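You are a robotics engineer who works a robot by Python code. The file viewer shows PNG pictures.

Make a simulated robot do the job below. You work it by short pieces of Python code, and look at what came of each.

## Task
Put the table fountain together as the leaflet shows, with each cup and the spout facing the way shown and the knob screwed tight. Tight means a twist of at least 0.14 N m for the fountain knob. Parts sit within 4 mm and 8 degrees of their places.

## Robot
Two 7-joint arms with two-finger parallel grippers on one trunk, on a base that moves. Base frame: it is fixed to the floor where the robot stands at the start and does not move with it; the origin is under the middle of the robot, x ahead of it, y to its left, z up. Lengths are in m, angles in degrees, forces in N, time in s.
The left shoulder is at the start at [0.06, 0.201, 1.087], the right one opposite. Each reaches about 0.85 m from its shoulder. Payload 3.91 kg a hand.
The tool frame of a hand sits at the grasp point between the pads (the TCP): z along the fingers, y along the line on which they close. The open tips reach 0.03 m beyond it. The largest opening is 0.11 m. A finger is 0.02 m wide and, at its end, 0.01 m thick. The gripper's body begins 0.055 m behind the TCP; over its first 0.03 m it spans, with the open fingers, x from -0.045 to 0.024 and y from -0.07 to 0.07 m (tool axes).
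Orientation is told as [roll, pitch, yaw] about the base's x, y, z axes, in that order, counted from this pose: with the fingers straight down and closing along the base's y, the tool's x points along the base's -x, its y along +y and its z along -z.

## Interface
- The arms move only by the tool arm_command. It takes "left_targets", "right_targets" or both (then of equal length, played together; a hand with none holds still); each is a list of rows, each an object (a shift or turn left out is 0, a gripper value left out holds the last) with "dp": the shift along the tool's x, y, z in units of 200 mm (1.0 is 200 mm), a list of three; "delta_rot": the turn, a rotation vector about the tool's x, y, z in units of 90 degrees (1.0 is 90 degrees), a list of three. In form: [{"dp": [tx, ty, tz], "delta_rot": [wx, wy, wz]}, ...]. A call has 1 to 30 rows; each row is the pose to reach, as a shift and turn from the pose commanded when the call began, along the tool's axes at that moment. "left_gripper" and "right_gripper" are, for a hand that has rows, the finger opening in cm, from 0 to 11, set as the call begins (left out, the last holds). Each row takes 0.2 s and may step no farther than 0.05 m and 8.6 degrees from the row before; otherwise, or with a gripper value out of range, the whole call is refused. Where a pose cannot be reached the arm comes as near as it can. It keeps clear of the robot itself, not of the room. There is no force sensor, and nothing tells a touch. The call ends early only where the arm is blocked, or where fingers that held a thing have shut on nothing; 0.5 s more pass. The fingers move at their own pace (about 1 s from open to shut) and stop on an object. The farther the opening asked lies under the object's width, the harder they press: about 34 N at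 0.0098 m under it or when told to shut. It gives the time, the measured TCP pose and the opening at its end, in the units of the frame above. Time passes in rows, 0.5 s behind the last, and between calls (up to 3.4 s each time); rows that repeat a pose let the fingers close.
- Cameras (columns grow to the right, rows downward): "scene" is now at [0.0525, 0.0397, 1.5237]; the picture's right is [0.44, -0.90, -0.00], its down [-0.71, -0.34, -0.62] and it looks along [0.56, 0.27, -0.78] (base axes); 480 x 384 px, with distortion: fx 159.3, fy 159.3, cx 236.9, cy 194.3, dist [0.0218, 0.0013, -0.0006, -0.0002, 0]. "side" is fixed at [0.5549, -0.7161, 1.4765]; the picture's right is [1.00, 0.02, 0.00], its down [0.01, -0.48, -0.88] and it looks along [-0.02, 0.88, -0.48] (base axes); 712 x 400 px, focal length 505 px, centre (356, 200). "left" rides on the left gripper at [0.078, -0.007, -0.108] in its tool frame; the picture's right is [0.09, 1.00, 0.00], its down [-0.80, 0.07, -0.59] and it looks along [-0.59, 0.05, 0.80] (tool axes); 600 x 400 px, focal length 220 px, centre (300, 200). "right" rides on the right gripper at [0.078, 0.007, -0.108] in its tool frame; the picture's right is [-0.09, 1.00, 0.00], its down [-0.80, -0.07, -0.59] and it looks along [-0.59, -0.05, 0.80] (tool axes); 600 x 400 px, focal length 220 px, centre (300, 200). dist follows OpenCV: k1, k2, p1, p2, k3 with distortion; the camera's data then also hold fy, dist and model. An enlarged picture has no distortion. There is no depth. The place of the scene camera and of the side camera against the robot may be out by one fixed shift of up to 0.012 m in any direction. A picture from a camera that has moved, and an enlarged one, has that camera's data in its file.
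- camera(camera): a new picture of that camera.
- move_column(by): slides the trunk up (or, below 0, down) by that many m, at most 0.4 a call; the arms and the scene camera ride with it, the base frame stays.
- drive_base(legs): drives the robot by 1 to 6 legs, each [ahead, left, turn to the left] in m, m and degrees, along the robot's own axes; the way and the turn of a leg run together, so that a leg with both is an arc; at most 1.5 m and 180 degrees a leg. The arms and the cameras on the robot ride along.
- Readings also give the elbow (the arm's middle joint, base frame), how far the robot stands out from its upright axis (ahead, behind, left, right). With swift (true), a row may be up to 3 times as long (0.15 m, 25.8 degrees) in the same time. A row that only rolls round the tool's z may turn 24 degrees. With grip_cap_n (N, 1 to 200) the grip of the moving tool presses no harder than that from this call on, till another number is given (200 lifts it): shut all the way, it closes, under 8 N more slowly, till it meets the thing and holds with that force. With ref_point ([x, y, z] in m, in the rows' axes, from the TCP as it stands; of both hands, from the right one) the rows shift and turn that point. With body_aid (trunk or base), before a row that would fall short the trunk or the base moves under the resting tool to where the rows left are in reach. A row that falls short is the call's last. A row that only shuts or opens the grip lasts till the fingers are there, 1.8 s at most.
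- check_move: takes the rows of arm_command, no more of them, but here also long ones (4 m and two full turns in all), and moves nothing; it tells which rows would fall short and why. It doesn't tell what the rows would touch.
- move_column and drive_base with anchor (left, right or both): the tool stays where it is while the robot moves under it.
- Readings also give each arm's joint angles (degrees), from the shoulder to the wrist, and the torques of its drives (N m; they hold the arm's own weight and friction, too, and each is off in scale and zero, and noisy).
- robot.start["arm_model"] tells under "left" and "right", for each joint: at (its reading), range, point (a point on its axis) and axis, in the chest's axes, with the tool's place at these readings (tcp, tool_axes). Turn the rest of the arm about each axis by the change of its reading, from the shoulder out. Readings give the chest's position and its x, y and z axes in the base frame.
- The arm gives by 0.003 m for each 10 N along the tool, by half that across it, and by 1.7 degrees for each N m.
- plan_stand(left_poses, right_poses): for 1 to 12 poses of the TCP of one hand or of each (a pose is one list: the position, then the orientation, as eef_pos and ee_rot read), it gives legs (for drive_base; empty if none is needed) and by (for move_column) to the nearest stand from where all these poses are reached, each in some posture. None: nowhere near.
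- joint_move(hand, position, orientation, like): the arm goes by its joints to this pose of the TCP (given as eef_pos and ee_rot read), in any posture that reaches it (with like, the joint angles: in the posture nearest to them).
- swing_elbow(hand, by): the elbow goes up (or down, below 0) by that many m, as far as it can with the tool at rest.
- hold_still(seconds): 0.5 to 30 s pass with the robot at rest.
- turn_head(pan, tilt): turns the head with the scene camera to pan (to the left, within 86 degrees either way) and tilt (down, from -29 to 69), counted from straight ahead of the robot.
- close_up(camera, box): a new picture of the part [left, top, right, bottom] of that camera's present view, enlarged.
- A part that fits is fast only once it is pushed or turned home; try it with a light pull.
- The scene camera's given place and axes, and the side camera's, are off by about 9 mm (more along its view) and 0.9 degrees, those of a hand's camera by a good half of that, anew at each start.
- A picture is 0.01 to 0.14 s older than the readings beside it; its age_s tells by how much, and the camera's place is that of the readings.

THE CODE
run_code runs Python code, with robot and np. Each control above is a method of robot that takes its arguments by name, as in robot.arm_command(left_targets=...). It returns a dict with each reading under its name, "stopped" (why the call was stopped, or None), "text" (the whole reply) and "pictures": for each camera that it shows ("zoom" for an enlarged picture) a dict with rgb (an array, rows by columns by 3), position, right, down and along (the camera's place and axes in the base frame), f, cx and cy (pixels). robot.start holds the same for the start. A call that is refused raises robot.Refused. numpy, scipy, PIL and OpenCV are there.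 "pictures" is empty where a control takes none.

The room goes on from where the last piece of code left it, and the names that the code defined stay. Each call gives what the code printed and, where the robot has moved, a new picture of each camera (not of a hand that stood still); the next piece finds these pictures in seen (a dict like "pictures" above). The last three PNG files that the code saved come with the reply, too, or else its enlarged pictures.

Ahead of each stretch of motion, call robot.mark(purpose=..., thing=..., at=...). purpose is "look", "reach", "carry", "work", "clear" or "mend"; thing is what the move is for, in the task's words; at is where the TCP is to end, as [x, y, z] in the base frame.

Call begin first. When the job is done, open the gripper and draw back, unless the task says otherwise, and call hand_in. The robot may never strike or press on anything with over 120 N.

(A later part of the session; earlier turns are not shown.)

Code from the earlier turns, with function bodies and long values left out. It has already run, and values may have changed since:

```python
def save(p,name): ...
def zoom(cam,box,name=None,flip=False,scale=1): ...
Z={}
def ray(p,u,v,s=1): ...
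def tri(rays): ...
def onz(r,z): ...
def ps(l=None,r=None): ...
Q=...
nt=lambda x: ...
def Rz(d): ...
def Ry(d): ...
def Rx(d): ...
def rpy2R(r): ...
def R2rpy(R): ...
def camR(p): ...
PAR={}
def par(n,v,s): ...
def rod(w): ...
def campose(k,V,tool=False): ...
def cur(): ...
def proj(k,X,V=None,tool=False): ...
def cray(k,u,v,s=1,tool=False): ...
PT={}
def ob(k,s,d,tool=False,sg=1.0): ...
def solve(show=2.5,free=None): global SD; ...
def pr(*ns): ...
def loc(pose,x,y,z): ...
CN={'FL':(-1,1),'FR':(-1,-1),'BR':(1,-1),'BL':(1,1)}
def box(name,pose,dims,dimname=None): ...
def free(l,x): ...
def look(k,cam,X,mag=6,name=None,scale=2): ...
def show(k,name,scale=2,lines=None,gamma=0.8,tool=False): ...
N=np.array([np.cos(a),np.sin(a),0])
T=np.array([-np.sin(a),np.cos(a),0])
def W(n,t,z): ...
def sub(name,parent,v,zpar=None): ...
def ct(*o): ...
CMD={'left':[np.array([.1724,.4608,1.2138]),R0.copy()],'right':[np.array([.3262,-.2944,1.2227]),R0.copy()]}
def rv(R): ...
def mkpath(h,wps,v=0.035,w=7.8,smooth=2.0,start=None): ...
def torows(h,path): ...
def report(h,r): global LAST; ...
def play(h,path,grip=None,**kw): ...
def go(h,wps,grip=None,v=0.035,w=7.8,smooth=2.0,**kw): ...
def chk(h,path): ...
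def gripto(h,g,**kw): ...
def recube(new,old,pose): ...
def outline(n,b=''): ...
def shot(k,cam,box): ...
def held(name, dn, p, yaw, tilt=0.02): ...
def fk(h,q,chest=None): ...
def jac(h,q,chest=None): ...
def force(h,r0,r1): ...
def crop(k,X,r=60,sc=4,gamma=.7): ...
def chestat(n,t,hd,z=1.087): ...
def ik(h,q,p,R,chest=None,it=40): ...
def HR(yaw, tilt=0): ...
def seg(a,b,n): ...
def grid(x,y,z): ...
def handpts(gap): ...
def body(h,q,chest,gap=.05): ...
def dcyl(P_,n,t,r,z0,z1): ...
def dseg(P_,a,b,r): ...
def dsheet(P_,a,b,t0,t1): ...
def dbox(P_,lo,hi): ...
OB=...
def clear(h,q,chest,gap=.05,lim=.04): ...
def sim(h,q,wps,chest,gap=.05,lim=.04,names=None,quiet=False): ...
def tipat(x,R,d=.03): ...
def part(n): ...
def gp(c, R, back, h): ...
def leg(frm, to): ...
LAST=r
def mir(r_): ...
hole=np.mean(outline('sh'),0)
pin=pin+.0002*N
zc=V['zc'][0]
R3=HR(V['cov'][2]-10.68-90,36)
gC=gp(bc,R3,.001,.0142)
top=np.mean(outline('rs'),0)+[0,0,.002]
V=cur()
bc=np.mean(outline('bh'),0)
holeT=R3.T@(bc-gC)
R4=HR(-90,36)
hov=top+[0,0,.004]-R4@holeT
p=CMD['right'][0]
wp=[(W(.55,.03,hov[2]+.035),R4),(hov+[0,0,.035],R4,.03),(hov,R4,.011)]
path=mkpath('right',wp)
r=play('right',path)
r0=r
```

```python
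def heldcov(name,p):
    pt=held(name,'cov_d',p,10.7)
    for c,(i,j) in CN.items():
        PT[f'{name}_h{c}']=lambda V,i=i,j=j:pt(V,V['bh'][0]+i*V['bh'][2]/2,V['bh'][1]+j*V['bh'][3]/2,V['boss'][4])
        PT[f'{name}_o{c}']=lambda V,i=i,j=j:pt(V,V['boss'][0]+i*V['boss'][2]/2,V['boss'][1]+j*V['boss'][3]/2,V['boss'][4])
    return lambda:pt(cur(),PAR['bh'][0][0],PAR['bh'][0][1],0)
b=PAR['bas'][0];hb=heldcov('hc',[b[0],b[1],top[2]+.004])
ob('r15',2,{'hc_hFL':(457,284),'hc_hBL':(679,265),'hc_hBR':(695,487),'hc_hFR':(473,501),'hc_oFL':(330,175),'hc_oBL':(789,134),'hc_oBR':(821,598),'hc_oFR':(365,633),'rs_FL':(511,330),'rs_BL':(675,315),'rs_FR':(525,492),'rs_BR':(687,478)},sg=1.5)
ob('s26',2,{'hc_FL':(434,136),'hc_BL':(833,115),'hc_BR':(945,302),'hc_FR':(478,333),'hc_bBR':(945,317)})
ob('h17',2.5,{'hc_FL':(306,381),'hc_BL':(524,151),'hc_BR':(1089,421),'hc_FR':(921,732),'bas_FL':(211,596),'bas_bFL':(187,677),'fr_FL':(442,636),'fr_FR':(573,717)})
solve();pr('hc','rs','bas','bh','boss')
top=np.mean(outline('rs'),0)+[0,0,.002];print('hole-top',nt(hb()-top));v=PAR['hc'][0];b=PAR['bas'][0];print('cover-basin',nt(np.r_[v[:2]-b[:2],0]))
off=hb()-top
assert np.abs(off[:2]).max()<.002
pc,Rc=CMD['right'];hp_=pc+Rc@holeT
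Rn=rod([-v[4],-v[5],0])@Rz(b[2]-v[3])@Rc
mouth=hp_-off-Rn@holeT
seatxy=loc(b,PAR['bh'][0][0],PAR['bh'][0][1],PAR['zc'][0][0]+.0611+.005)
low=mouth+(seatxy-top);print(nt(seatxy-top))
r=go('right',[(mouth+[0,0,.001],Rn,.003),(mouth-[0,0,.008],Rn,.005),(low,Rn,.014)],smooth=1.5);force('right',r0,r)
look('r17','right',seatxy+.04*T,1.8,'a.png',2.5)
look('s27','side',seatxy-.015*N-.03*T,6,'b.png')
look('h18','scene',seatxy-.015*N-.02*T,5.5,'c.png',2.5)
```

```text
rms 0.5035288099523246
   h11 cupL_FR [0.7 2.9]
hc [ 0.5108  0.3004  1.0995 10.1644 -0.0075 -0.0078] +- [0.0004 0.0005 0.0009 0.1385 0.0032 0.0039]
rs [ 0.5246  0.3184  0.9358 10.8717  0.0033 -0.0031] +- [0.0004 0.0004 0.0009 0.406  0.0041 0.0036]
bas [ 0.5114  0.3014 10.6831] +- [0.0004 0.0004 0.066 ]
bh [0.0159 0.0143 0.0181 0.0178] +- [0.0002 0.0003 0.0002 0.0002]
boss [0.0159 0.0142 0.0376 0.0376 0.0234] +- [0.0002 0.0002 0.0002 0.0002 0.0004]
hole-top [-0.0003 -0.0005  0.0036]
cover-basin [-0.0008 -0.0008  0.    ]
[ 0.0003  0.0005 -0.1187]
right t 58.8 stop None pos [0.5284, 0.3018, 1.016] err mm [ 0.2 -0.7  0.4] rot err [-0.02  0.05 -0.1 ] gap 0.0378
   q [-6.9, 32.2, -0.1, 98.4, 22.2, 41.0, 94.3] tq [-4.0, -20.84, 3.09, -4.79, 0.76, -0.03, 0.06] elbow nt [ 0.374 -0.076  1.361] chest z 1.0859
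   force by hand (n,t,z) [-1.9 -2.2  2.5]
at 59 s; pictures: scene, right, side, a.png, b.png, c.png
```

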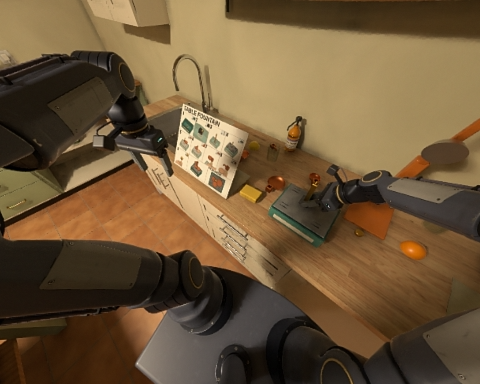

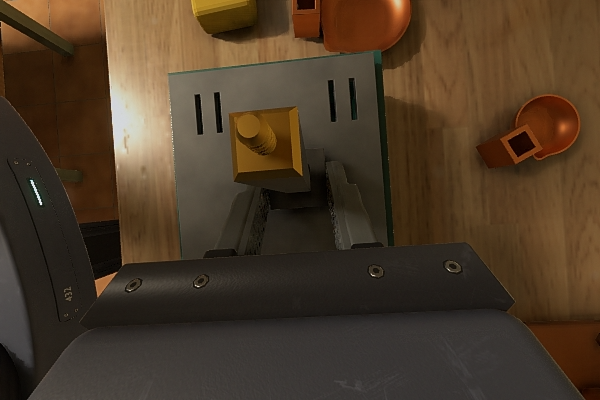

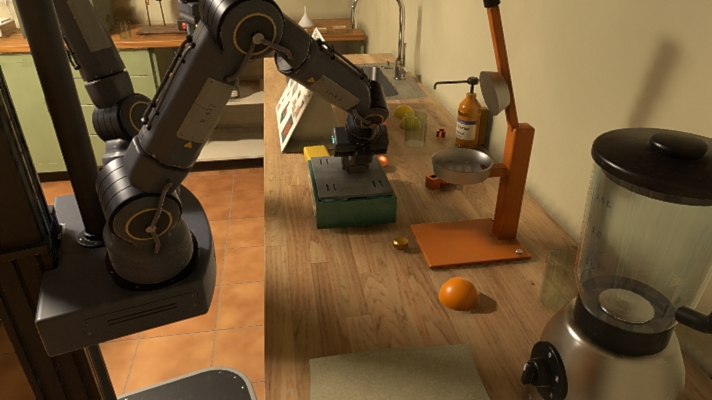

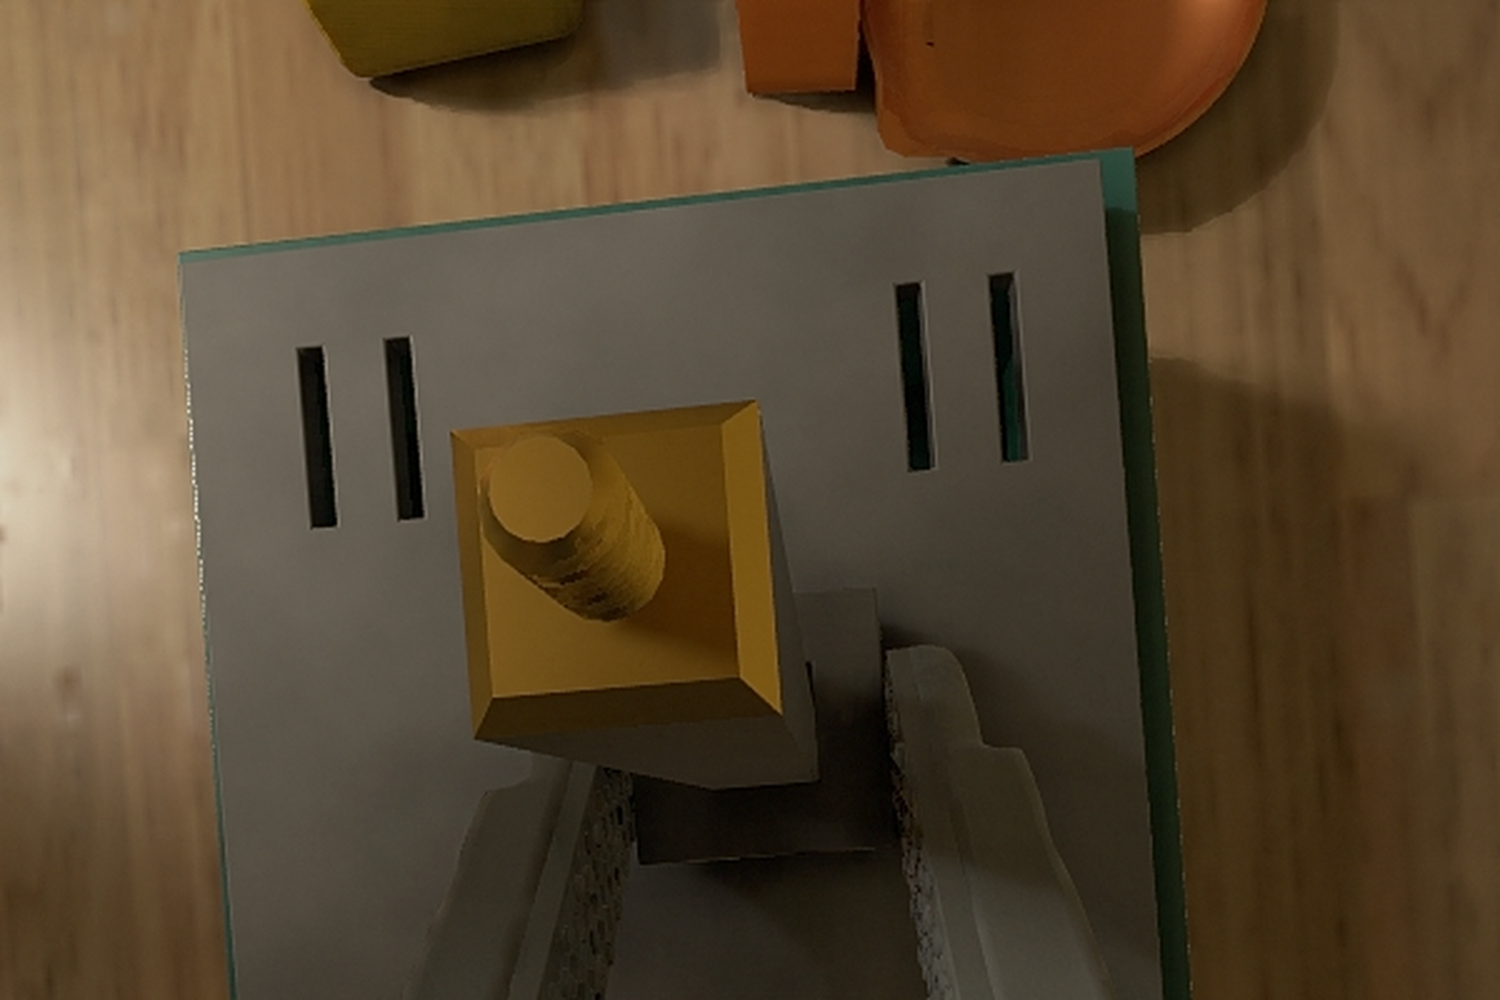

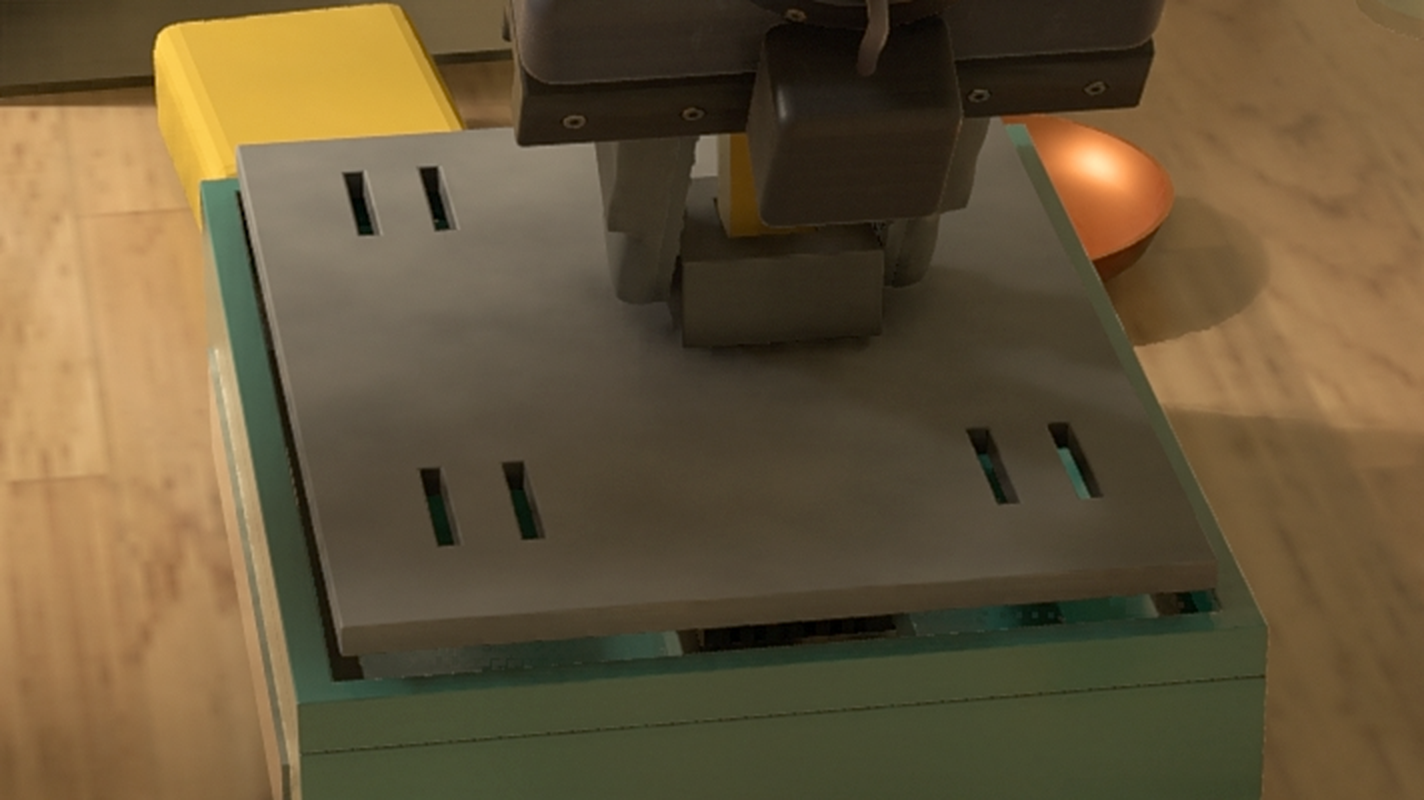

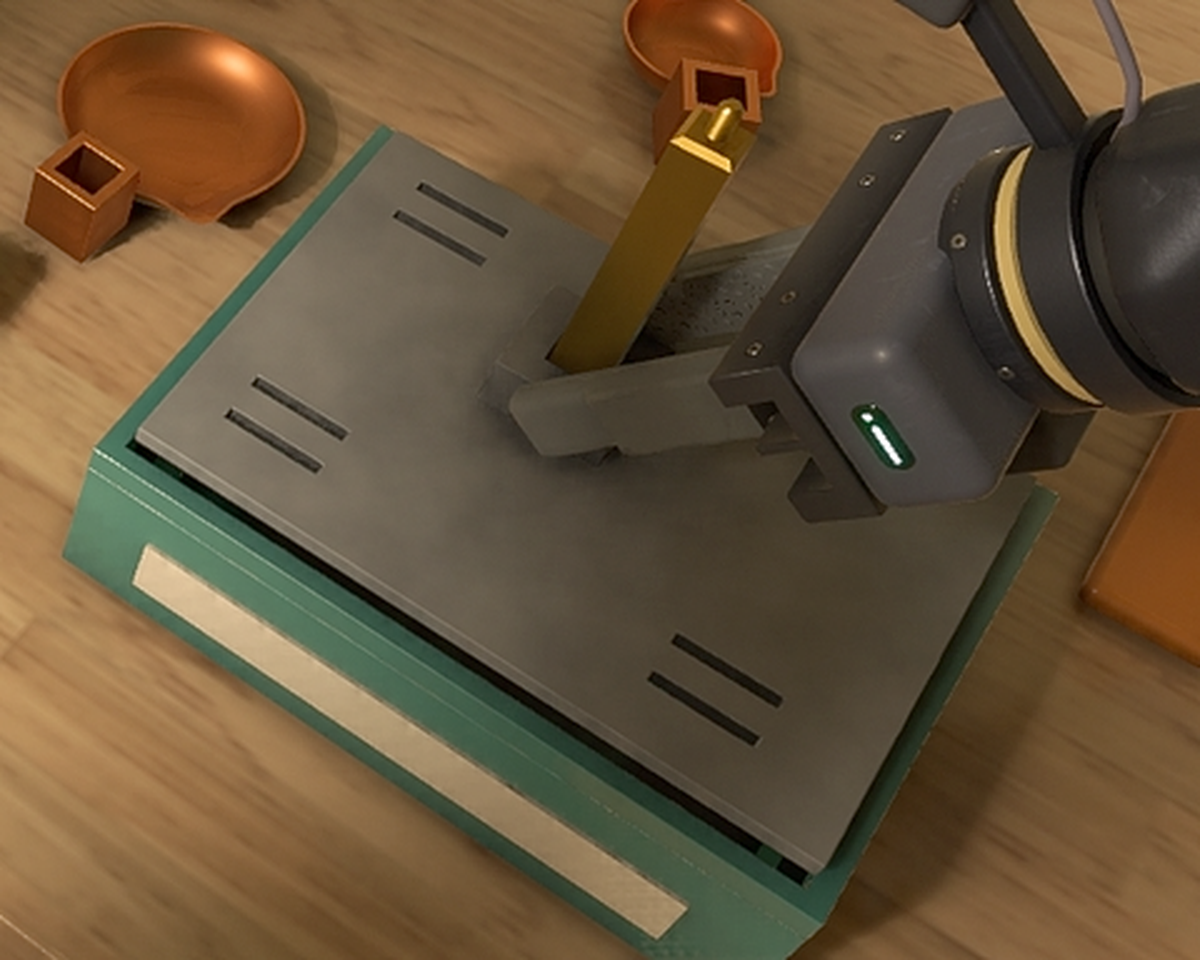

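```python
hb=heldcov('hd',[b[0],b[1],seatxy[2]])
ob('r17',2.5,{'hd_FL':(181,263),'hd_BL':(1099,158),'bas_FL':(178,252),'bas_BL':(1133,146),'cupL_bFR':(748,94),'cupL_bBR':(856,90)})
ob('s27',2,{'hd_FL':(236,145),'hd_FR':(340,628),'hd_BR':(1218,558),'hd_bFR':(342,656),'hd_bBR':(1216,586),'bas_FL':(201,182),'bas_FR':(297,704),'bas_BR':(1268,624)})
ob('h18',2.5,{'hd_FL':(138,428),'hd_BL':(393,130),'hd_FR':(824,866),'hd_BR':(1040,480),'bas_FL':(93,448),'bas_BL':(382,125),'bas_BR':(1060,496),'bas_FR':(822,926),'bas_bFL':(62,555)})
solve();pr('hd','bas')
v=PAR['hd'][0];b=PAR['bas'][0];zc=PAR['zc'][0][0];print('cover-basin',nt(np.r_[v[:2]-b[:2],v[2]-zc-.0611]))
seatp=loc(b,PAR['bh'][0][0],PAR['bh'][0][1],zc+.0512);off=hb()-seatp;print(nt(off))
assert np.abs(off[:2]).max()<.002 and abs(b[2]-v[3])<1
pc,Rc=CMD['right'];hp_=pc+Rc@holeT
Rn=rod([-v[4]*.7,-v[5]*.7,0])@Rz(b[2]-v[3])@Rc
home=hp_-off-Rn@holeT;r0=LAST
r=go('right',[(home+[0,0,.012],Rn,.003),(home-[0,0,.0025],Rn,.004)],smooth=1);force('right',r0,r)
covs=[loc(b,i*.0765,j*.1017,zc+.0512+.0056) for i,j in CN.values()]
look('r18','right',seatxy+.04*T,1.8,'a.png',2.5)
look('s28','side',seatxy-.015*N-.03*T,6);show('s28','b.png',2,[covs])
look('h19','scene',seatxy-.015*N-.02*T,5.5,'c.png',2.5)
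```

```text
rms 0.5032671326743325
   h11 cupL_FR [0.7 3. ]
hd [ 0.5111  0.3013  0.9769 11.0556  0.0024  0.0032] +- [0.0003 0.0005 0.0008 0.0976 0.0024 0.0024]
bas [ 0.5113  0.3014 10.683 ] +- [0.0003 0.0003 0.0619]
cover-basin [-0.0003 -0.0001  0.0048]
[-0.0004  0.      0.0147]
right t 60.2 stop None pos [0.5275, 0.3027, 1.0016] err mm [-0.8  0.1  3.1] rot err [ 0.04 -0.16 -0.17] gap 0.0381
   q [-6.1, 33.6, 0.2, 99.4, 23.0, 38.5, 92.8] tq [-3.41, -15.91, 1.41, -3.19, 0.1, 0.29, 0.21] elbow nt [ 0.379 -0.076  1.357] chest z 1.086
   force by hand (n,t,z) [-0.6  0.5 -8.9]
at 60 s; pictures: scene, right, side, a.png, b.png, c.png
```

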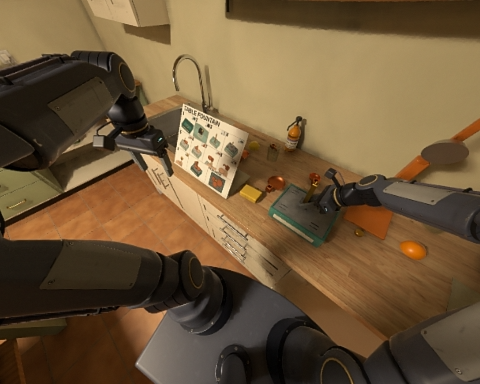

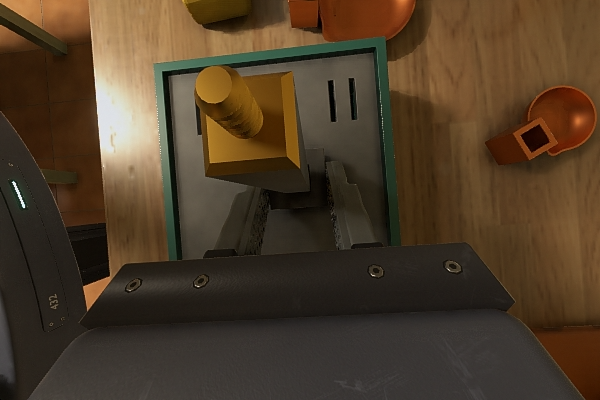

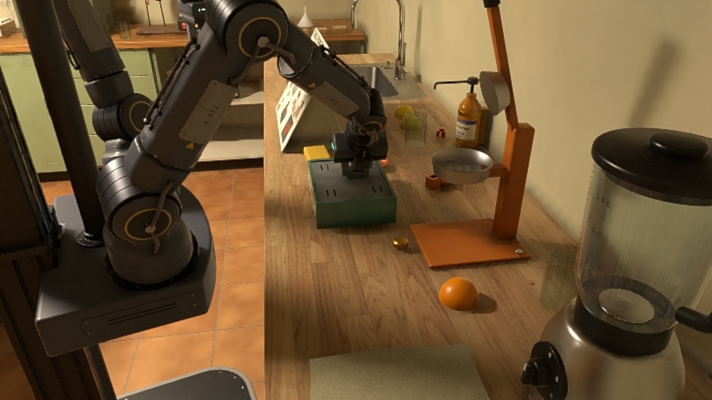

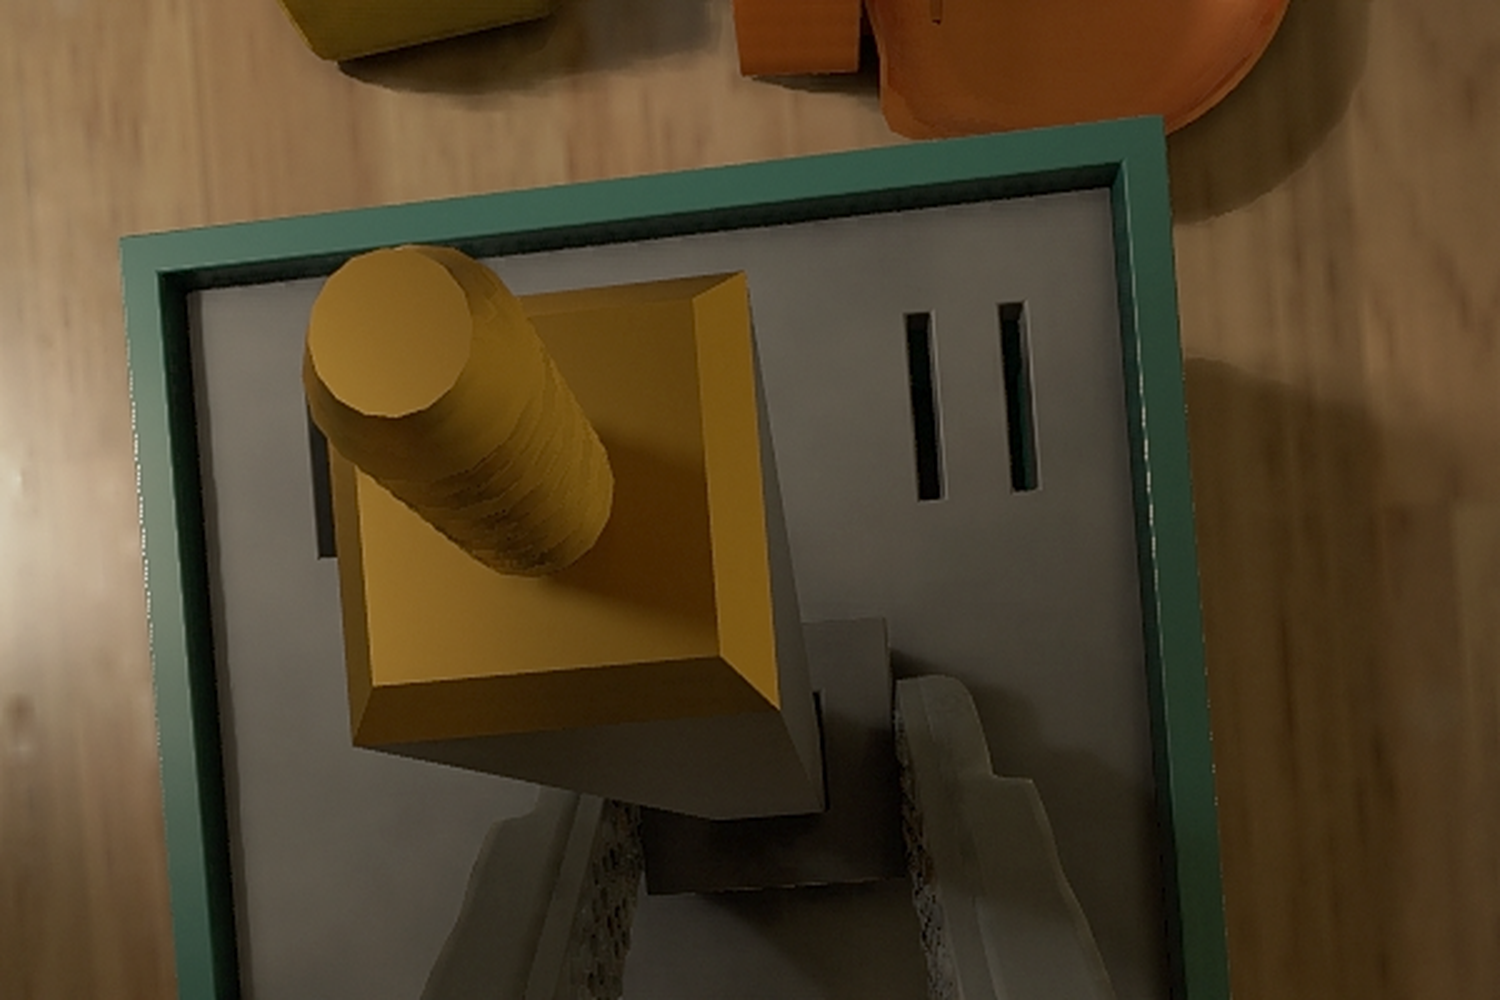

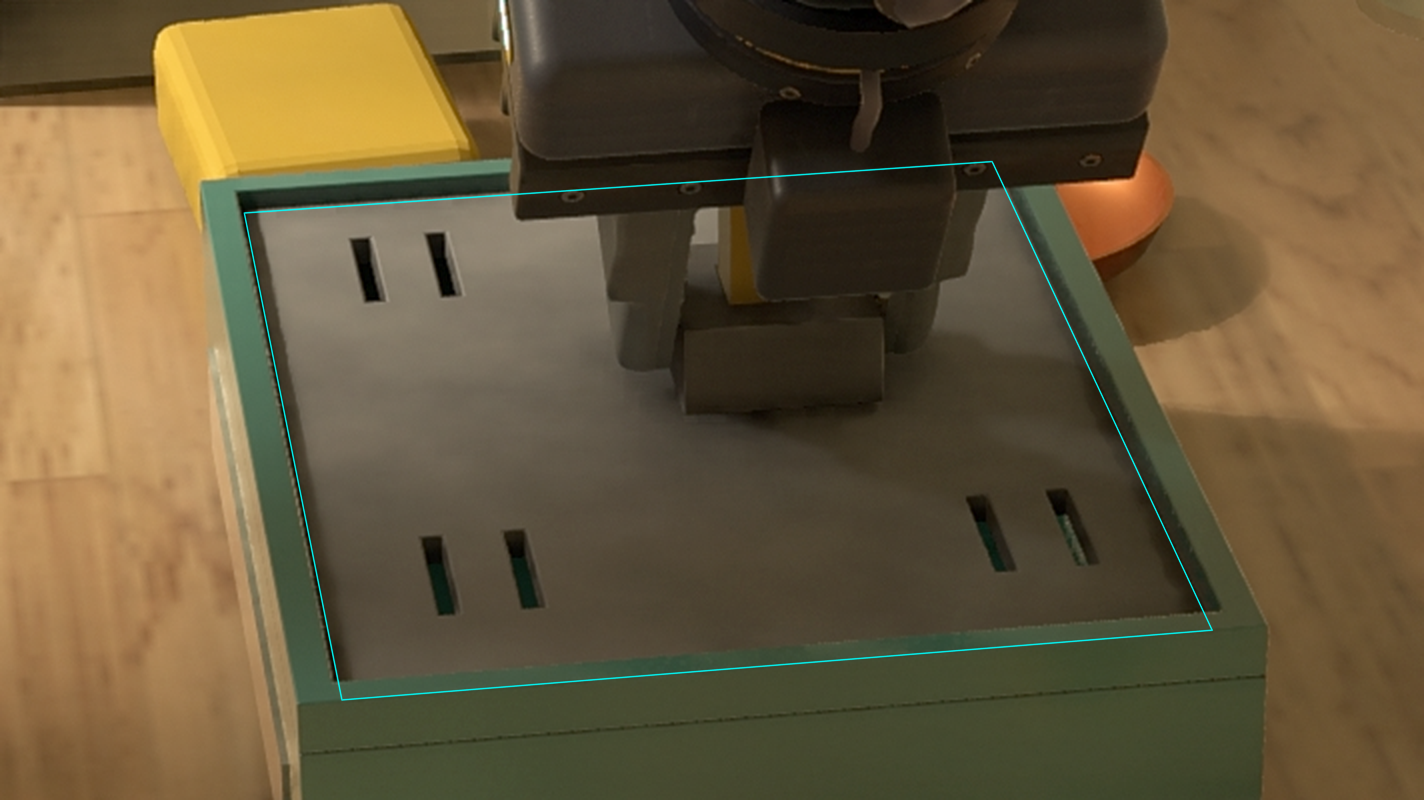

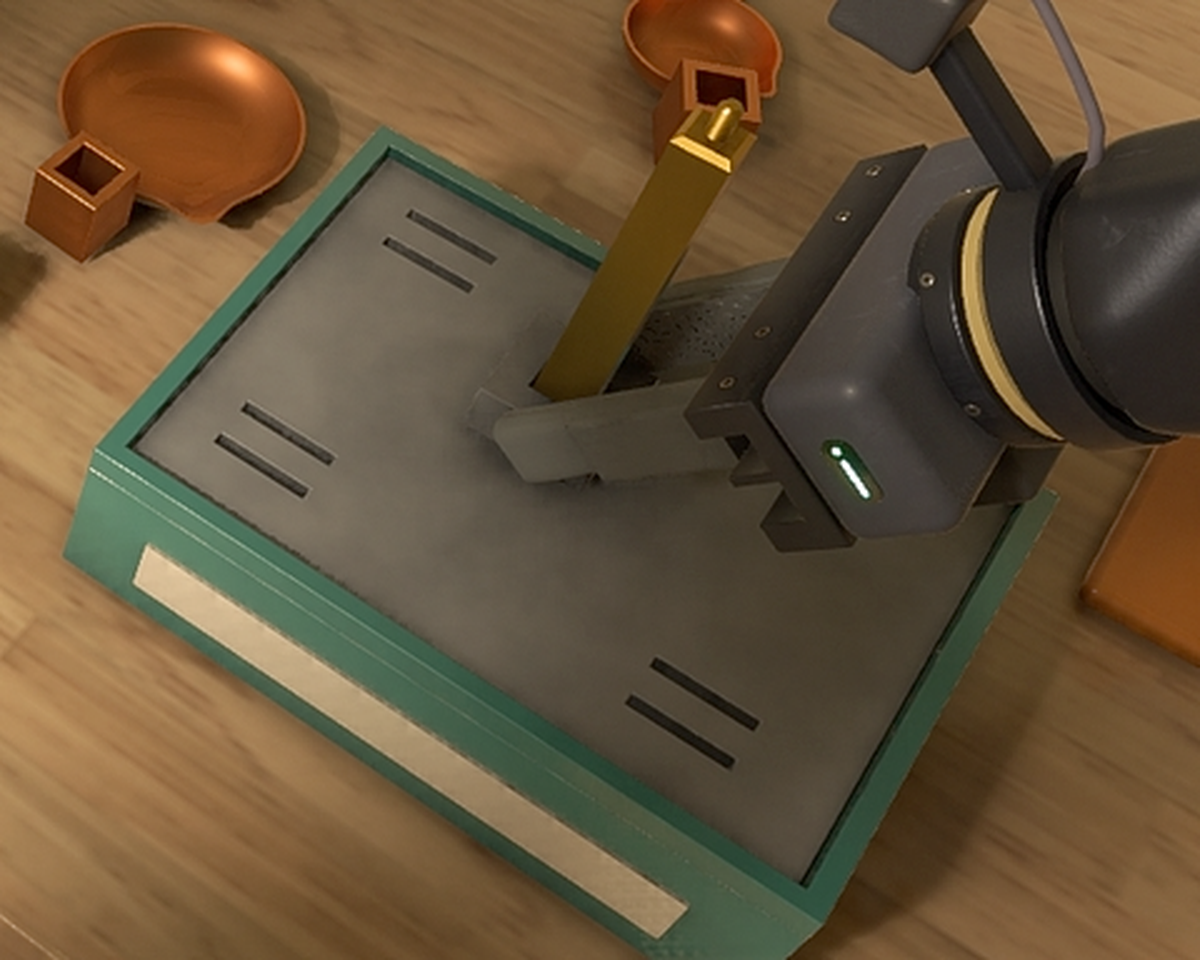

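```python
def handpts(gap):
    f=grid([-.01,.01],[-gap/2-.01,-gap/2,gap/2,gap/2+.01],[.03,.02,.01]);f2=grid([-.011,.011],[-gap/2-.016,gap/2+.016],[.004,-.02,-.05])
    b=grid([-.028,0,.028],np.linspace(-.064,.064,9),[-.055,-.075,-.1]);b2=grid([-.045],np.linspace(-.022,.022,4),[-.055,-.08,-.105])
    return np.vstack([f,f2,b,b2])
def circ(P_):
    A=np.c_[2*P_[:,:2],np.ones(len(P_))];s=np.linalg.lstsq(A,(P_[:,:2]**2).sum(1),rcond=None)[0];return s[:2],np.sqrt(s[2]+s[:2]@s[:2])
print('bottle ring',circ(np.array([nt(onz(cray('r9',u,v,2.5),zc+.002)) for u,v in[(985,382),(940,470),(975,560),(1060,612),(1180,634),(1290,608),(1350,550)]])))
print('glass foot',circ(np.array([nt(onz(cray('r9',u,v,2.5),zc)) for u,v in[(94,470),(110,540),(180,597),(270,611),(370,582),(425,530)]])))
for nm in('noz','bot_top','leaf_TR'):print(nm,nt(ct(*Q[nm])[0]))
AX=np.r_[top[:2],0]
cL,yL=part('cupL');cM,yM=part('cupM');cS,yS=part('cupS');cP,yP=part('spout')
for c_ in(cL,cM,cS,cP):c_[2]=zc
park=W(.575,.17,1.19);Rpark=HR(-60,36)
qa=sim('right',LAST['right_joint angles'],[(home+[0,0,.05]-.04*T,R4),(park,Rpark)],None,.06)
for (n_,ts,hd,z) in [(.088,.40,75,1.14),(.112,.38,90,1.14),(.112,.38,90,1.087),(.112,.35,90,1.14)]:
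    t_=ts-.06*np.sin(np.radians(hd))+.2*np.cos(np.radians(hd));ch=chestat(n_,t_,hd,z);print('stand',n_,t_,hd,z)
    q=qa
    for s in np.linspace(0,1,20):
        q,e=ik('right',q,park,Rpark,chestat(.07+s*(n_-.07),.13+s*(t_-.13),15+s*(hd-15),1.087+s*(z-1.087)))
    print('after drive',q.round(0),e)
    RL=HR(yL,30);RM=HR(yM,25);RS=HR(yS);RP=HR(yP-90)
    wp=[(gp(cL,RL,.008,.22),RL),(gp(cL,RL,.008,.0125),RL),(gp(cL,RL,.008,.22),RL),(gp(AX,HR(-90,30),.008,1.135),HR(-90,30)),(gp(AX,HR(-90,30),.008,1.0),HR(-90,30)),(gp(AX,HR(-90,30),.008,1.15),HR(-90,30)),
     (W(.68,.42,1.13),HR(0,15)),(gp(cM,RM,.006,.17),RM),(gp(cM,RM,.006,.012),RM),(gp(cM,RM,.006,.17),RM),(W(.66,.42,1.13),HR(-30,15)),(W(.6,.3,1.16),HR(-110,25)),(gp(AX,HR(-180,25),.006,1.135),HR(-180,25)),(gp(AX,HR(-180,25),.006,1.03),HR(-180,25)),(gp(AX,HR(-180,25),.006,1.15),HR(-180,25)),
     (W(.66,.24,1.18),HR(-70)),(gp(cS,RS,0,.1),RS),(gp(cS,RS,0,.012),RS),(gp(cS,RS,0,.2),RS),(gp(AX,HR(90),0,1.135),HR(90)),(gp(AX,HR(90),0,1.06),HR(90)),(gp(AX,HR(90),0,1.15),HR(90)),
     (W(.7,.42,1.16),HR(-10)),(W(.82,.56,1.14),HR(-90)),(gp(cP,RP,0,.12),RP),(gp(cP,RP,0,.005),RP)]
    sim('right',q,wp,ch,.045,names='L+ L L++ AX+ AX AX+ via M+ M M+ via via AX+ AX AX+ via S+ S S+ AX+ AX AX+ via via P+ P'.split())
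```

```text
0.  74.  26. 115.  -4.] 0.009902020747483984
L+ [ 50   0 -25  93  -3  97   5]  elb [0.41 0.37 1.46] {}
L [ 57  25 -26 104   7  64  -6]  elb [0.53 0.42 1.39] {'hand/basin': 0.013}
L++ [ 49   0 -26  93  -3  97   5]  elb [0.41 0.37 1.46] {'hand/basin': 0.034}
AX+ [ 79   6 -55  93  33  97  25]  elb [0.44 0.37 1.44] {}
AX [ 85  23 -52 102  45  83  10]  elb [0.52 0.35 1.39] {'hand/basin': 0.024}
AX+ [ 78   4 -56  91  32  99  27]  elb [0.43 0.37 1.45] {}
via [ 45   7 -26  86  -2  83   5]  elb [0.44 0.39 1.44] {}
M+ [ 30  29 -15  66   0  96  19]  elb [0.51 0.49 1.39] {}
M [ 35  42 -14  73   2  75  15]  elb [0.55 0.52 1.33] {}
M+ [ 30  29 -15  66   0  96  19]  elb [0.51 0.49 1.39] {}
via [ 44   2 -29  93   3  79  31]  elb [0.42 0.38 1.45] {}
via [ 61 -17 -41 107  19  71  74]  elb [0.32 0.35 1.47] {}
AX+ [ 89 -25 -29 119  19  49 126]  elb [0.27 0.41 1.48] {}
AX [ 73 -13 -47 129  39  30 102]  elb [0.34 0.37 1.47] {}
AX+ [ 89 -26 -28 117  18  51 128]  elb [0.26 0.41 1.48] {}
via [ 62  -5 -37  89   0  75  46]  elb [0.38 0.36 1.46] {}
S+ [ 75  23 -29  77  16  63 -56]  elb [0.53 0.37 1.39] {}
S [ 77  32 -26  80  20  52 -59]  elb [0.56 0.37 1.35] {}
S+ [ 73  16 -30  69  12  77 -53]  elb [0.5  0.37 1.41] {}
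AX+ [  74  -15  -32  103   -2   70 -121]  elb [0.32 0.37 1.48] {}
AX [  73   -8  -36  112    2   56 -126]  elb [0.37 0.37 1.47] {}
AX+ [  74  -16  -32  101   -3   73 -121]  elb [0.32 0.37 1.48] {}
via [74 -1  8 90 -8 72 20]  elb [0.41 0.37 1.46] {}
via [ 55  28   7  52 -16  84 115]  elb [0.54 0.43 1.38] {}
P+ [ 57  46   3  32 -13  86 131]  elb [0.6  0.46 1.29] {'hand/bottle': 0.024, 'cam/wall': 0.032, 'hand/nozzle': 0.033, 'hand/wall': 0.025}
P [ 59  53   3  39 -13  71 132]  elb [0.61 0.46 1.25] {'cam/wall': 0.032, 'hand/bottle': 0.004, 'hand/nozzle': 0.029, 'hand/wall': 0.025, 'upper/leaflet': 0.021, 'wrist/bottle': 0.026, 'wrist/nozzle': 0.039, 'hand/glass': 0.024, 'elbow/leaflet': 0.037, 'hand/lemon': 0.038}
stand 0.112 0.32 90 1.14
after drive [104.  19. -54.  80.  28. 115.  -9.] 0.00884219150039781
L+ [ 62  -3 -27  97   1  96   5]  elb [0.41 0.37 1.46] {}
L [ 68  23 -28 107  13  62  -9]  elb [0.54 0.43 1.39] {'hand/basin': 0.013}
L++ [ 60  -3 -29  97   1  96   5]  elb [0.41 0.37 1.46] {'hand/basin': 0.034}
AX+ [ 92   6 -60  98  35  98  21]  elb [0.46 0.38 1.44] {}
AX [ 97  25 -55 108  49  85   4]  elb [0.55 0.36 1.38] {'hand/basin': 0.024}
AX+ [ 90   5 -62  96  35 100  23]  elb [0.46 0.38 1.45] {}
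via [ 56   4 -29  90   1  82   5]  elb [0.45 0.39 1.45] {}
M+ [ 42  26 -17  67   4  95  20]  elb [0.51 0.49 1.39] {}
M [ 47  39 -16  74   7  75  15]  elb [0.55 0.53 1.33] {}
M+ [ 42  26 -17  67   4  95  20]  elb [0.51 0.49 1.39] {}
via [ 55  -1 -32  96   6  78  31]  elb [0.42 0.38 1.46] {}
via [ 75 -20 -44 112  22  71  72]  elb [0.32 0.35 1.48] {}
AX+ [105 -27 -31 123  24  50 122]  elb [0.28 0.42 1.47] {}
AX [ 87 -14 -49 134  45  31  98]  elb [0.35 0.37 1.48] {}
AX+ [105 -28 -31 121  22  53 125]  elb [0.27 0.42 1.47] {}
via [ 74  -8 -40  93   3  74  45]  elb [0.39 0.37 1.47] {}
S+ [ 85  22 -34  83  23  62 -60]  elb [0.54 0.39 1.39] {}
S [ 88  31 -31  86  30  51 -64]  elb [0.58 0.39 1.35] {}
S+ [ 84  14 -37  74  19  76 -56]  elb [0.5  0.39 1.42] {}
AX+ [  83  -19  -38  108   -1   70 -121]  elb [0.32 0.37 1.48] {}
AX [  80  -11  -44  116    5   55 -127]  elb [0.37 0.37 1.47] {}
AX+ [  83  -20  -38  106   -2   73 -120]  elb [0.32 0.36 1.48] {}
via [89 -4  7 93 -2 71 18]  elb [0.41 0.38 1.46] {}
via [ 71  24   9  56 -13  83 116]  elb [0.54 0.42 1.39] {}
P+ [ 72  41   5  37 -11  83 133]  elb [0.6  0.45 1.31] {'hand/bottle': 0.024, 'cam/wall': 0.032, 'hand/nozzle': 0.033, 'hand/wall': 0.025}
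P [ 73  49   5  44 -11  69 134]  elb [0.62 0.45 1.26] {'cam/wall': 0.032, 'hand/bottle': 0.004, 'hand/nozzle': 0.029, 'hand/wall': 0.025, 'wrist/bottle': 0.026, 'wrist/nozzle': 0.039, 'hand/glass': 0.024, 'upper/leaflet': 0.033, 'hand/lemon': 0.038}
stand 0.112 0.32 90 1.087
after drive [  16.  -24. -105.   73.    4.  115.   27.] 0.007298706346519386
L+ [ 32 -10 -49  91  -4 105  13]  elb [0.4  0.33 1.41] {}
L [ 45  21 -56 107  19  72 -15]  elb [0.5  0.47 1.35] {'hand/basin': 0.013}
L++ [ 26 -11 -53  91  -5 105  15]  elb [0.4  0.32 1.41] {'hand/basin': 0.034}
AX+ [ 47 -20 -82  92  16  96  48]  elb [0.34 0.3  1.41] {}
AX [  23  -27 -102  105    9   72   46]  elb [0.36 0.24 1.39] {'hand/basin': 0.024}
AX+ [ 51 -17 -82  89  18  99  46]  elb [0.35 0.32 1.42] {}
via [ 31   1 -52  83   0  91   7]  elb [0.43 0.38 1.4 ] {}
M+ [ 26  27 -41  61  14 104  14]  elb [0.48 0.51 1.35] {}
M [ 32  38 -39  73  19  83   7]  elb [0.51 0.56 1.3 ] {'fore/leaflet': 0.025}
M+ [ 26  27 -41  61  14 104  14]  elb [0.48 0.52 1.35] {'fore/leaflet': 0.04}
via [ 26  -8 -54  90   0  87  39]  elb [0.41 0.34 1.41] {}
via [ 57 -32 -46 105   7  76  92]  elb [0.27 0.28 1.41] {}
AX+ [ 94 -34 -34 115  10  58 138]  elb [0.23 0.39 1.42] {}
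AX [ 84 -27 -46 129  16  37 127]  elb [0.27 0.36 1.42] {}
AX+ [ 95 -34 -33 112  10  61 139]  elb [0.23 0.4  1.41] {}
via [ 49 -16 -54  86  -8  84  55]  elb [0.36 0.32 1.42] {}
S+ [ -20  -31 -103   79  -32   73  -22]  elb [0.47 0.22 1.34] {}
S [ -27  -38 -110   85  -39   62  -17]  elb [0.49 0.19 1.3 ] {}
S+ [-16 -25 -97  67 -26  87 -27]  elb [0.46 0.24 1.36] {}
AX+ [ 35 -46 -44 100 -35  93 -84]  elb [0.26 0.18 1.36] {}
AX [ 32 -47 -53 110 -40  80 -81]  elb [0.27 0.17 1.35] {}
AX+ [ 36 -45 -43  98 -34  95 -84]  elb [0.26 0.18 1.36] {}
via [ 51  -7 -26  86  -7  81  22]  elb [0.4  0.35 1.41] {}
via [ 50  25 -29  47   6  91 107]  elb [0.52 0.47 1.34] {}
P+ [ 61  42 -29  29  16  92 125]  elb [0.59 0.49 1.26] {'upper/leaflet': 0.009, 'hand/bottle': 0.024, 'elbow/leaflet': 0.019, 'fore/leaflet': 0.037, 'cam/wall': 0.032, 'hand/nozzle': 0.033, 'hand/wall': 0.025}
P [ 60  47 -29  42  17  75 123]  elb [0.59 0.5  1.23] {'upper/leaflet': -0.016, 'elbow/leaflet': -0.001, 'fore/leaflet': 0.016, 'cam/wall': 0.032, 'hand/bottle': 0.004, 'hand/nozzle': 0.029, 'hand/wall': 0.025, 'wrist/bottle': 0.026, 'wrist/nozzle': 0.039, 'hand/glass': 0.024, 'hand/lemon': 0.038}
stand 0.112 0.29 90 1.14
after drive [ 90.  17. -66.  85.  29. 115.  -8.] 0.004466023732124461
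L+ [ 43  -3 -40  97   1  95  11]  elb [0.42 0.34 1.46] {}
L [ 54  26 -40 107  20  64 -10]  elb [0.53 0.44 1.38] {'hand/basin': 0.013}
L++ [ 40  -3 -42  97   1  95  12]  elb [0.42 0.33 1.46] {'hand/basin': 0.034}
AX+ [ 64  -4 -76 102  29  91  32]  elb [0.41 0.34 1.46] {}
AX [ 83  27 -69 112  53  87   3]  elb [0.56 0.37 1.37] {'hand/basin': 0.024}
AX+ [ 62  -9 -75 101  26  92  37]  elb [0.38 0.32 1.47] {}
via [ 40   6 -42  89   3  82   8]  elb [0.45 0.38 1.45] {}
M+ [ 32  31 -31  62  12  98  18]  elb [0.5  0.5  1.38] {}
M [ 38  44 -29  69  17  78  12]  elb [0.53 0.54 1.32] {}
M+ [ 32  31 -31  62  12  98  18]  elb [0.5  0.5  1.38] {}
via [ 35  -1 -46  96   6  77  37]  elb [0.43 0.35 1.46] {}
via [ 60 -28 -44 114  12  65  88]  elb [0.29 0.27 1.47] {}
AX+ [ 97 -33 -29 126  14  47 137]  elb [0.24 0.37 1.47] {}
AX [ 78 -22 -48 137  27  23 120]  elb [0.3  0.32 1.48] {}
AX+ [ 99 -34 -27 123  14  51 137]  elb [0.24 0.38 1.47] {}
via [ 60 -12 -44  95  -3  74  56]  elb [0.37 0.31 1.47] {}
S+ [ 74  22 -44  85  26  62 -59]  elb [0.53 0.38 1.39] {}
S [ 78  31 -39  88  34  51 -64]  elb [0.57 0.39 1.35] {}
S+ [ 71  14 -47  77  19  76 -54]  elb [0.5  0.38 1.42] {}
AX+ [  65  -27  -41  110  -12   71 -104]  elb [0.29 0.29 1.47] {}
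AX [  60  -20  -51  119   -9   55 -108]  elb [0.33 0.29 1.47] {}
AX+ [  65  -28  -40  108  -13   74 -103]  elb [0.28 0.28 1.47] {}
via [76 -3  0 92 -5 72 25]  elb [0.41 0.35 1.46] {}
via [ 62  27  -1  52  -9  84 117]  elb [0.54 0.42 1.38] {}
P+ [ 66  45  -4  32  -4  85 133]  elb [0.6  0.45 1.29] {'hand/bottle': 0.024, 'cam/wall': 0.032, 'hand/nozzle': 0.033, 'hand/wall': 0.025}
P [ 68  52  -4  39  -4  71 134]  elb [0.62 0.45 1.25] {'cam/wall': 0.032, 'hand/bottle': 0.004, 'hand/nozzle': 0.029, 'hand/wall': 0.025, 'wrist/bottle': 0.026, 'wrist/nozzle': 0.039, 'hand/glass': 0.024, 'upper/leaflet': 0.034, 'elbow/leaflet': 0.04, 'hand/lemon': 0.038}
at 60 s; pictures: none, as the robot has not moved
```

```python
print('bottle ring',circ(np.array([nt(onz(cray('r9',u,v,2.5),zc+.002)) for u,v in[(985,382),(940,470),(975,560),(1060,612),(1180,634),(1290,608),(1350,550)]])))
print('glass foot',circ(np.array([nt(onz(cray('r9',u,v,2.5),zc)) for u,v in[(94,470),(110,540),(180,597),(270,611),(370,582),(425,530)]])))
for nm in('noz','bot_top','leaf_TR'):print(nm,nt(ct(*Q[nm])[0]))
pz=dict(Z['r7'],f=220.2,cx=300,cy=200);print('table leg foot',nt(onz(ray(pz,122,138),0)))
shot('h20','scene',[0,160,280,384]);show('h20','a.png',2.5,gamma=.6)
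shot('l16','left',[0,0,600,400]);show('l16','b.png',2,gamma=.6)
```

```text
bottle ring (array([0.9434, 0.4773]), np.float64(0.03414439565057543))
glass foot (array([0.7936, 0.5026]), np.float64(0.03034608089826647))
noz [0.8314 0.4709 1.0825]
bot_top [0.9336 0.4676 1.1082]
leaf_TR [0.5646 0.5063 1.1752]
table leg foot [-0.6906  1.096   0.    ]
at 60 s; pictures: a.png, b.png
```

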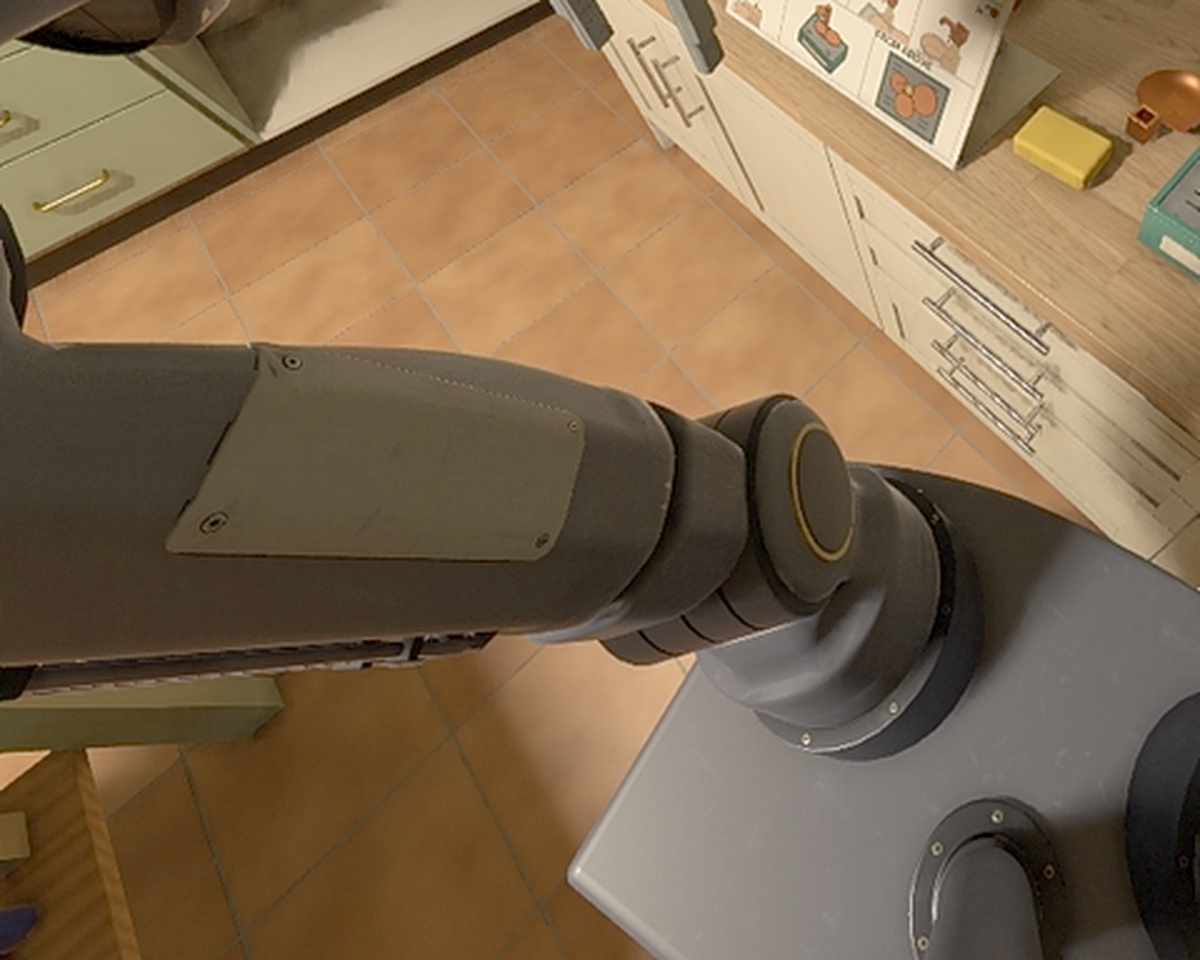

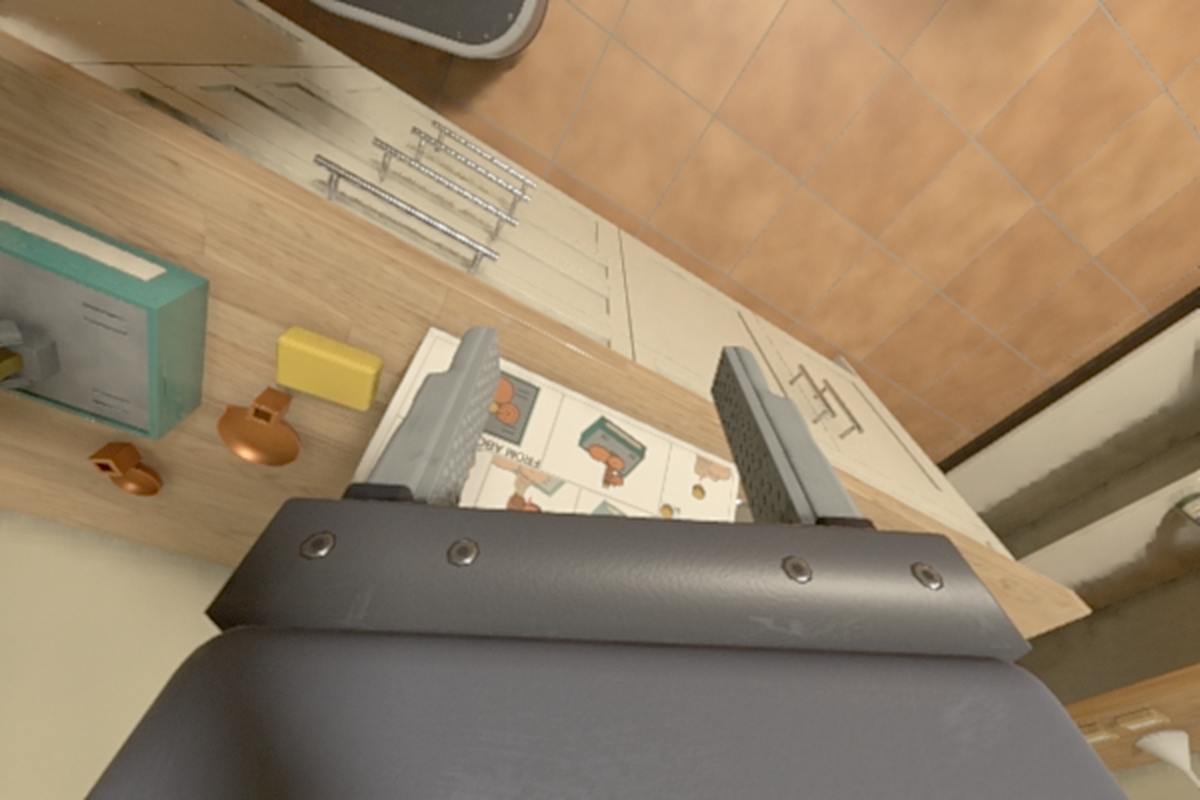

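```python
OB['bottle']=lambda P_:np.minimum(dcyl(P_,.935,.469,.034,.91,1.05),dcyl(P_,.934,.468,.016,.91,1.113))
def arc(frm,lg,s):
    th=np.radians(lg[2])*s;A=np.eye(2) if abs(th)<1e-6 else np.array([[np.sin(th),-(1-np.cos(th))],[1-np.cos(th),np.sin(th)]])/th
    d=Rz(frm[2])[:2,:2]@A@(np.array(lg[:2])*s);return (frm[0]+d[0],frm[1]+d[1],frm[2]+lg[2]*s)
chestO=np.array([[.195,0],[.17,-.11],[.129,-.232],[-.127,-.232]]);baseO=np.array([[.24,0],[.236,-.143],[.224,-.182],[.191,-.22],[.148,-.241],[.05,-.248],[-.15,-.245],[-.25,-.22],[-.29,-.15]])
def stp(n,t,hd): x=W(n,t,0);return (x[0],x[1],hd+10.68)
way=[(.0455,.141,25.88),stp(.072,.29,72),stp(.111,.32,90)];legs=[leg(way[i],way[i+1]) for i in range(2)];print(legs)
mx=[0,0]
for f_,l_ in zip(way,legs):
    for s in np.linspace(0,1,15):
        x=arc(f_,l_,s)
        for i,O in enumerate((chestO,baseO)): mx[i]=max(mx[i],((O@Rz(x[2])[:2,:2].T+x[:2])@N[:2]).max())
print('chest, base reach',mx);assert mx[0]<.35 and mx[1]<.385
park=W(.585,.2,1.135);Rpark=HR(-55,22)
wp=[(home+[0,0,.03]-.012*T,None,.02),(home+[0,0,.10]-.02*T,HR(-85,33)),(park+[0,0,.02],Rpark)]
q=sim('right',LAST['right_joint angles'],wp,None,.05)
for f_,l_ in zip(way,legs):
    for s in np.linspace(0,1,15):
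        x=arc(f_,l_,s);q,e=ik('right',q,park+[0,0,.075],Rpark,(np.array([x[0],x[1],1.141]),Rz(x[2])))
        if s in(0,1):print(q.round(0),e)
robot.mark(purpose='clear',thing='cover',at=(park+[0,0,.02]).tolist())
path=[(home,CMD['right'][1])]*3+mkpath('right',wp,start=(home,CMD['right'][1]))
r=play('right',path,5.0)
look('s29','side',top-[0,0,.08],4,'a.png');look('h21','scene',top-[0,0,.1],5.5,'b.png',2.5)
```

```text
[[0.11577386126024006, 0.11982525107639003, 56.80000000000001], [0.035878958737141975, -0.03396632000104969, 18.0]]
chest, base reach [np.float64(0.35250665905019757), np.float64(0.3825724677788402)]
Traceback (most recent call last):
  File "code43", line 14, in <module>
    print('chest, base reach',mx);assert mx[0]<.35 and mx[1]<.385
                                         ^^^^^^^^^^^^^^^^^^^^^^^^
AssertionError
at 60 s; pictures: none, as the robot has not moved
```

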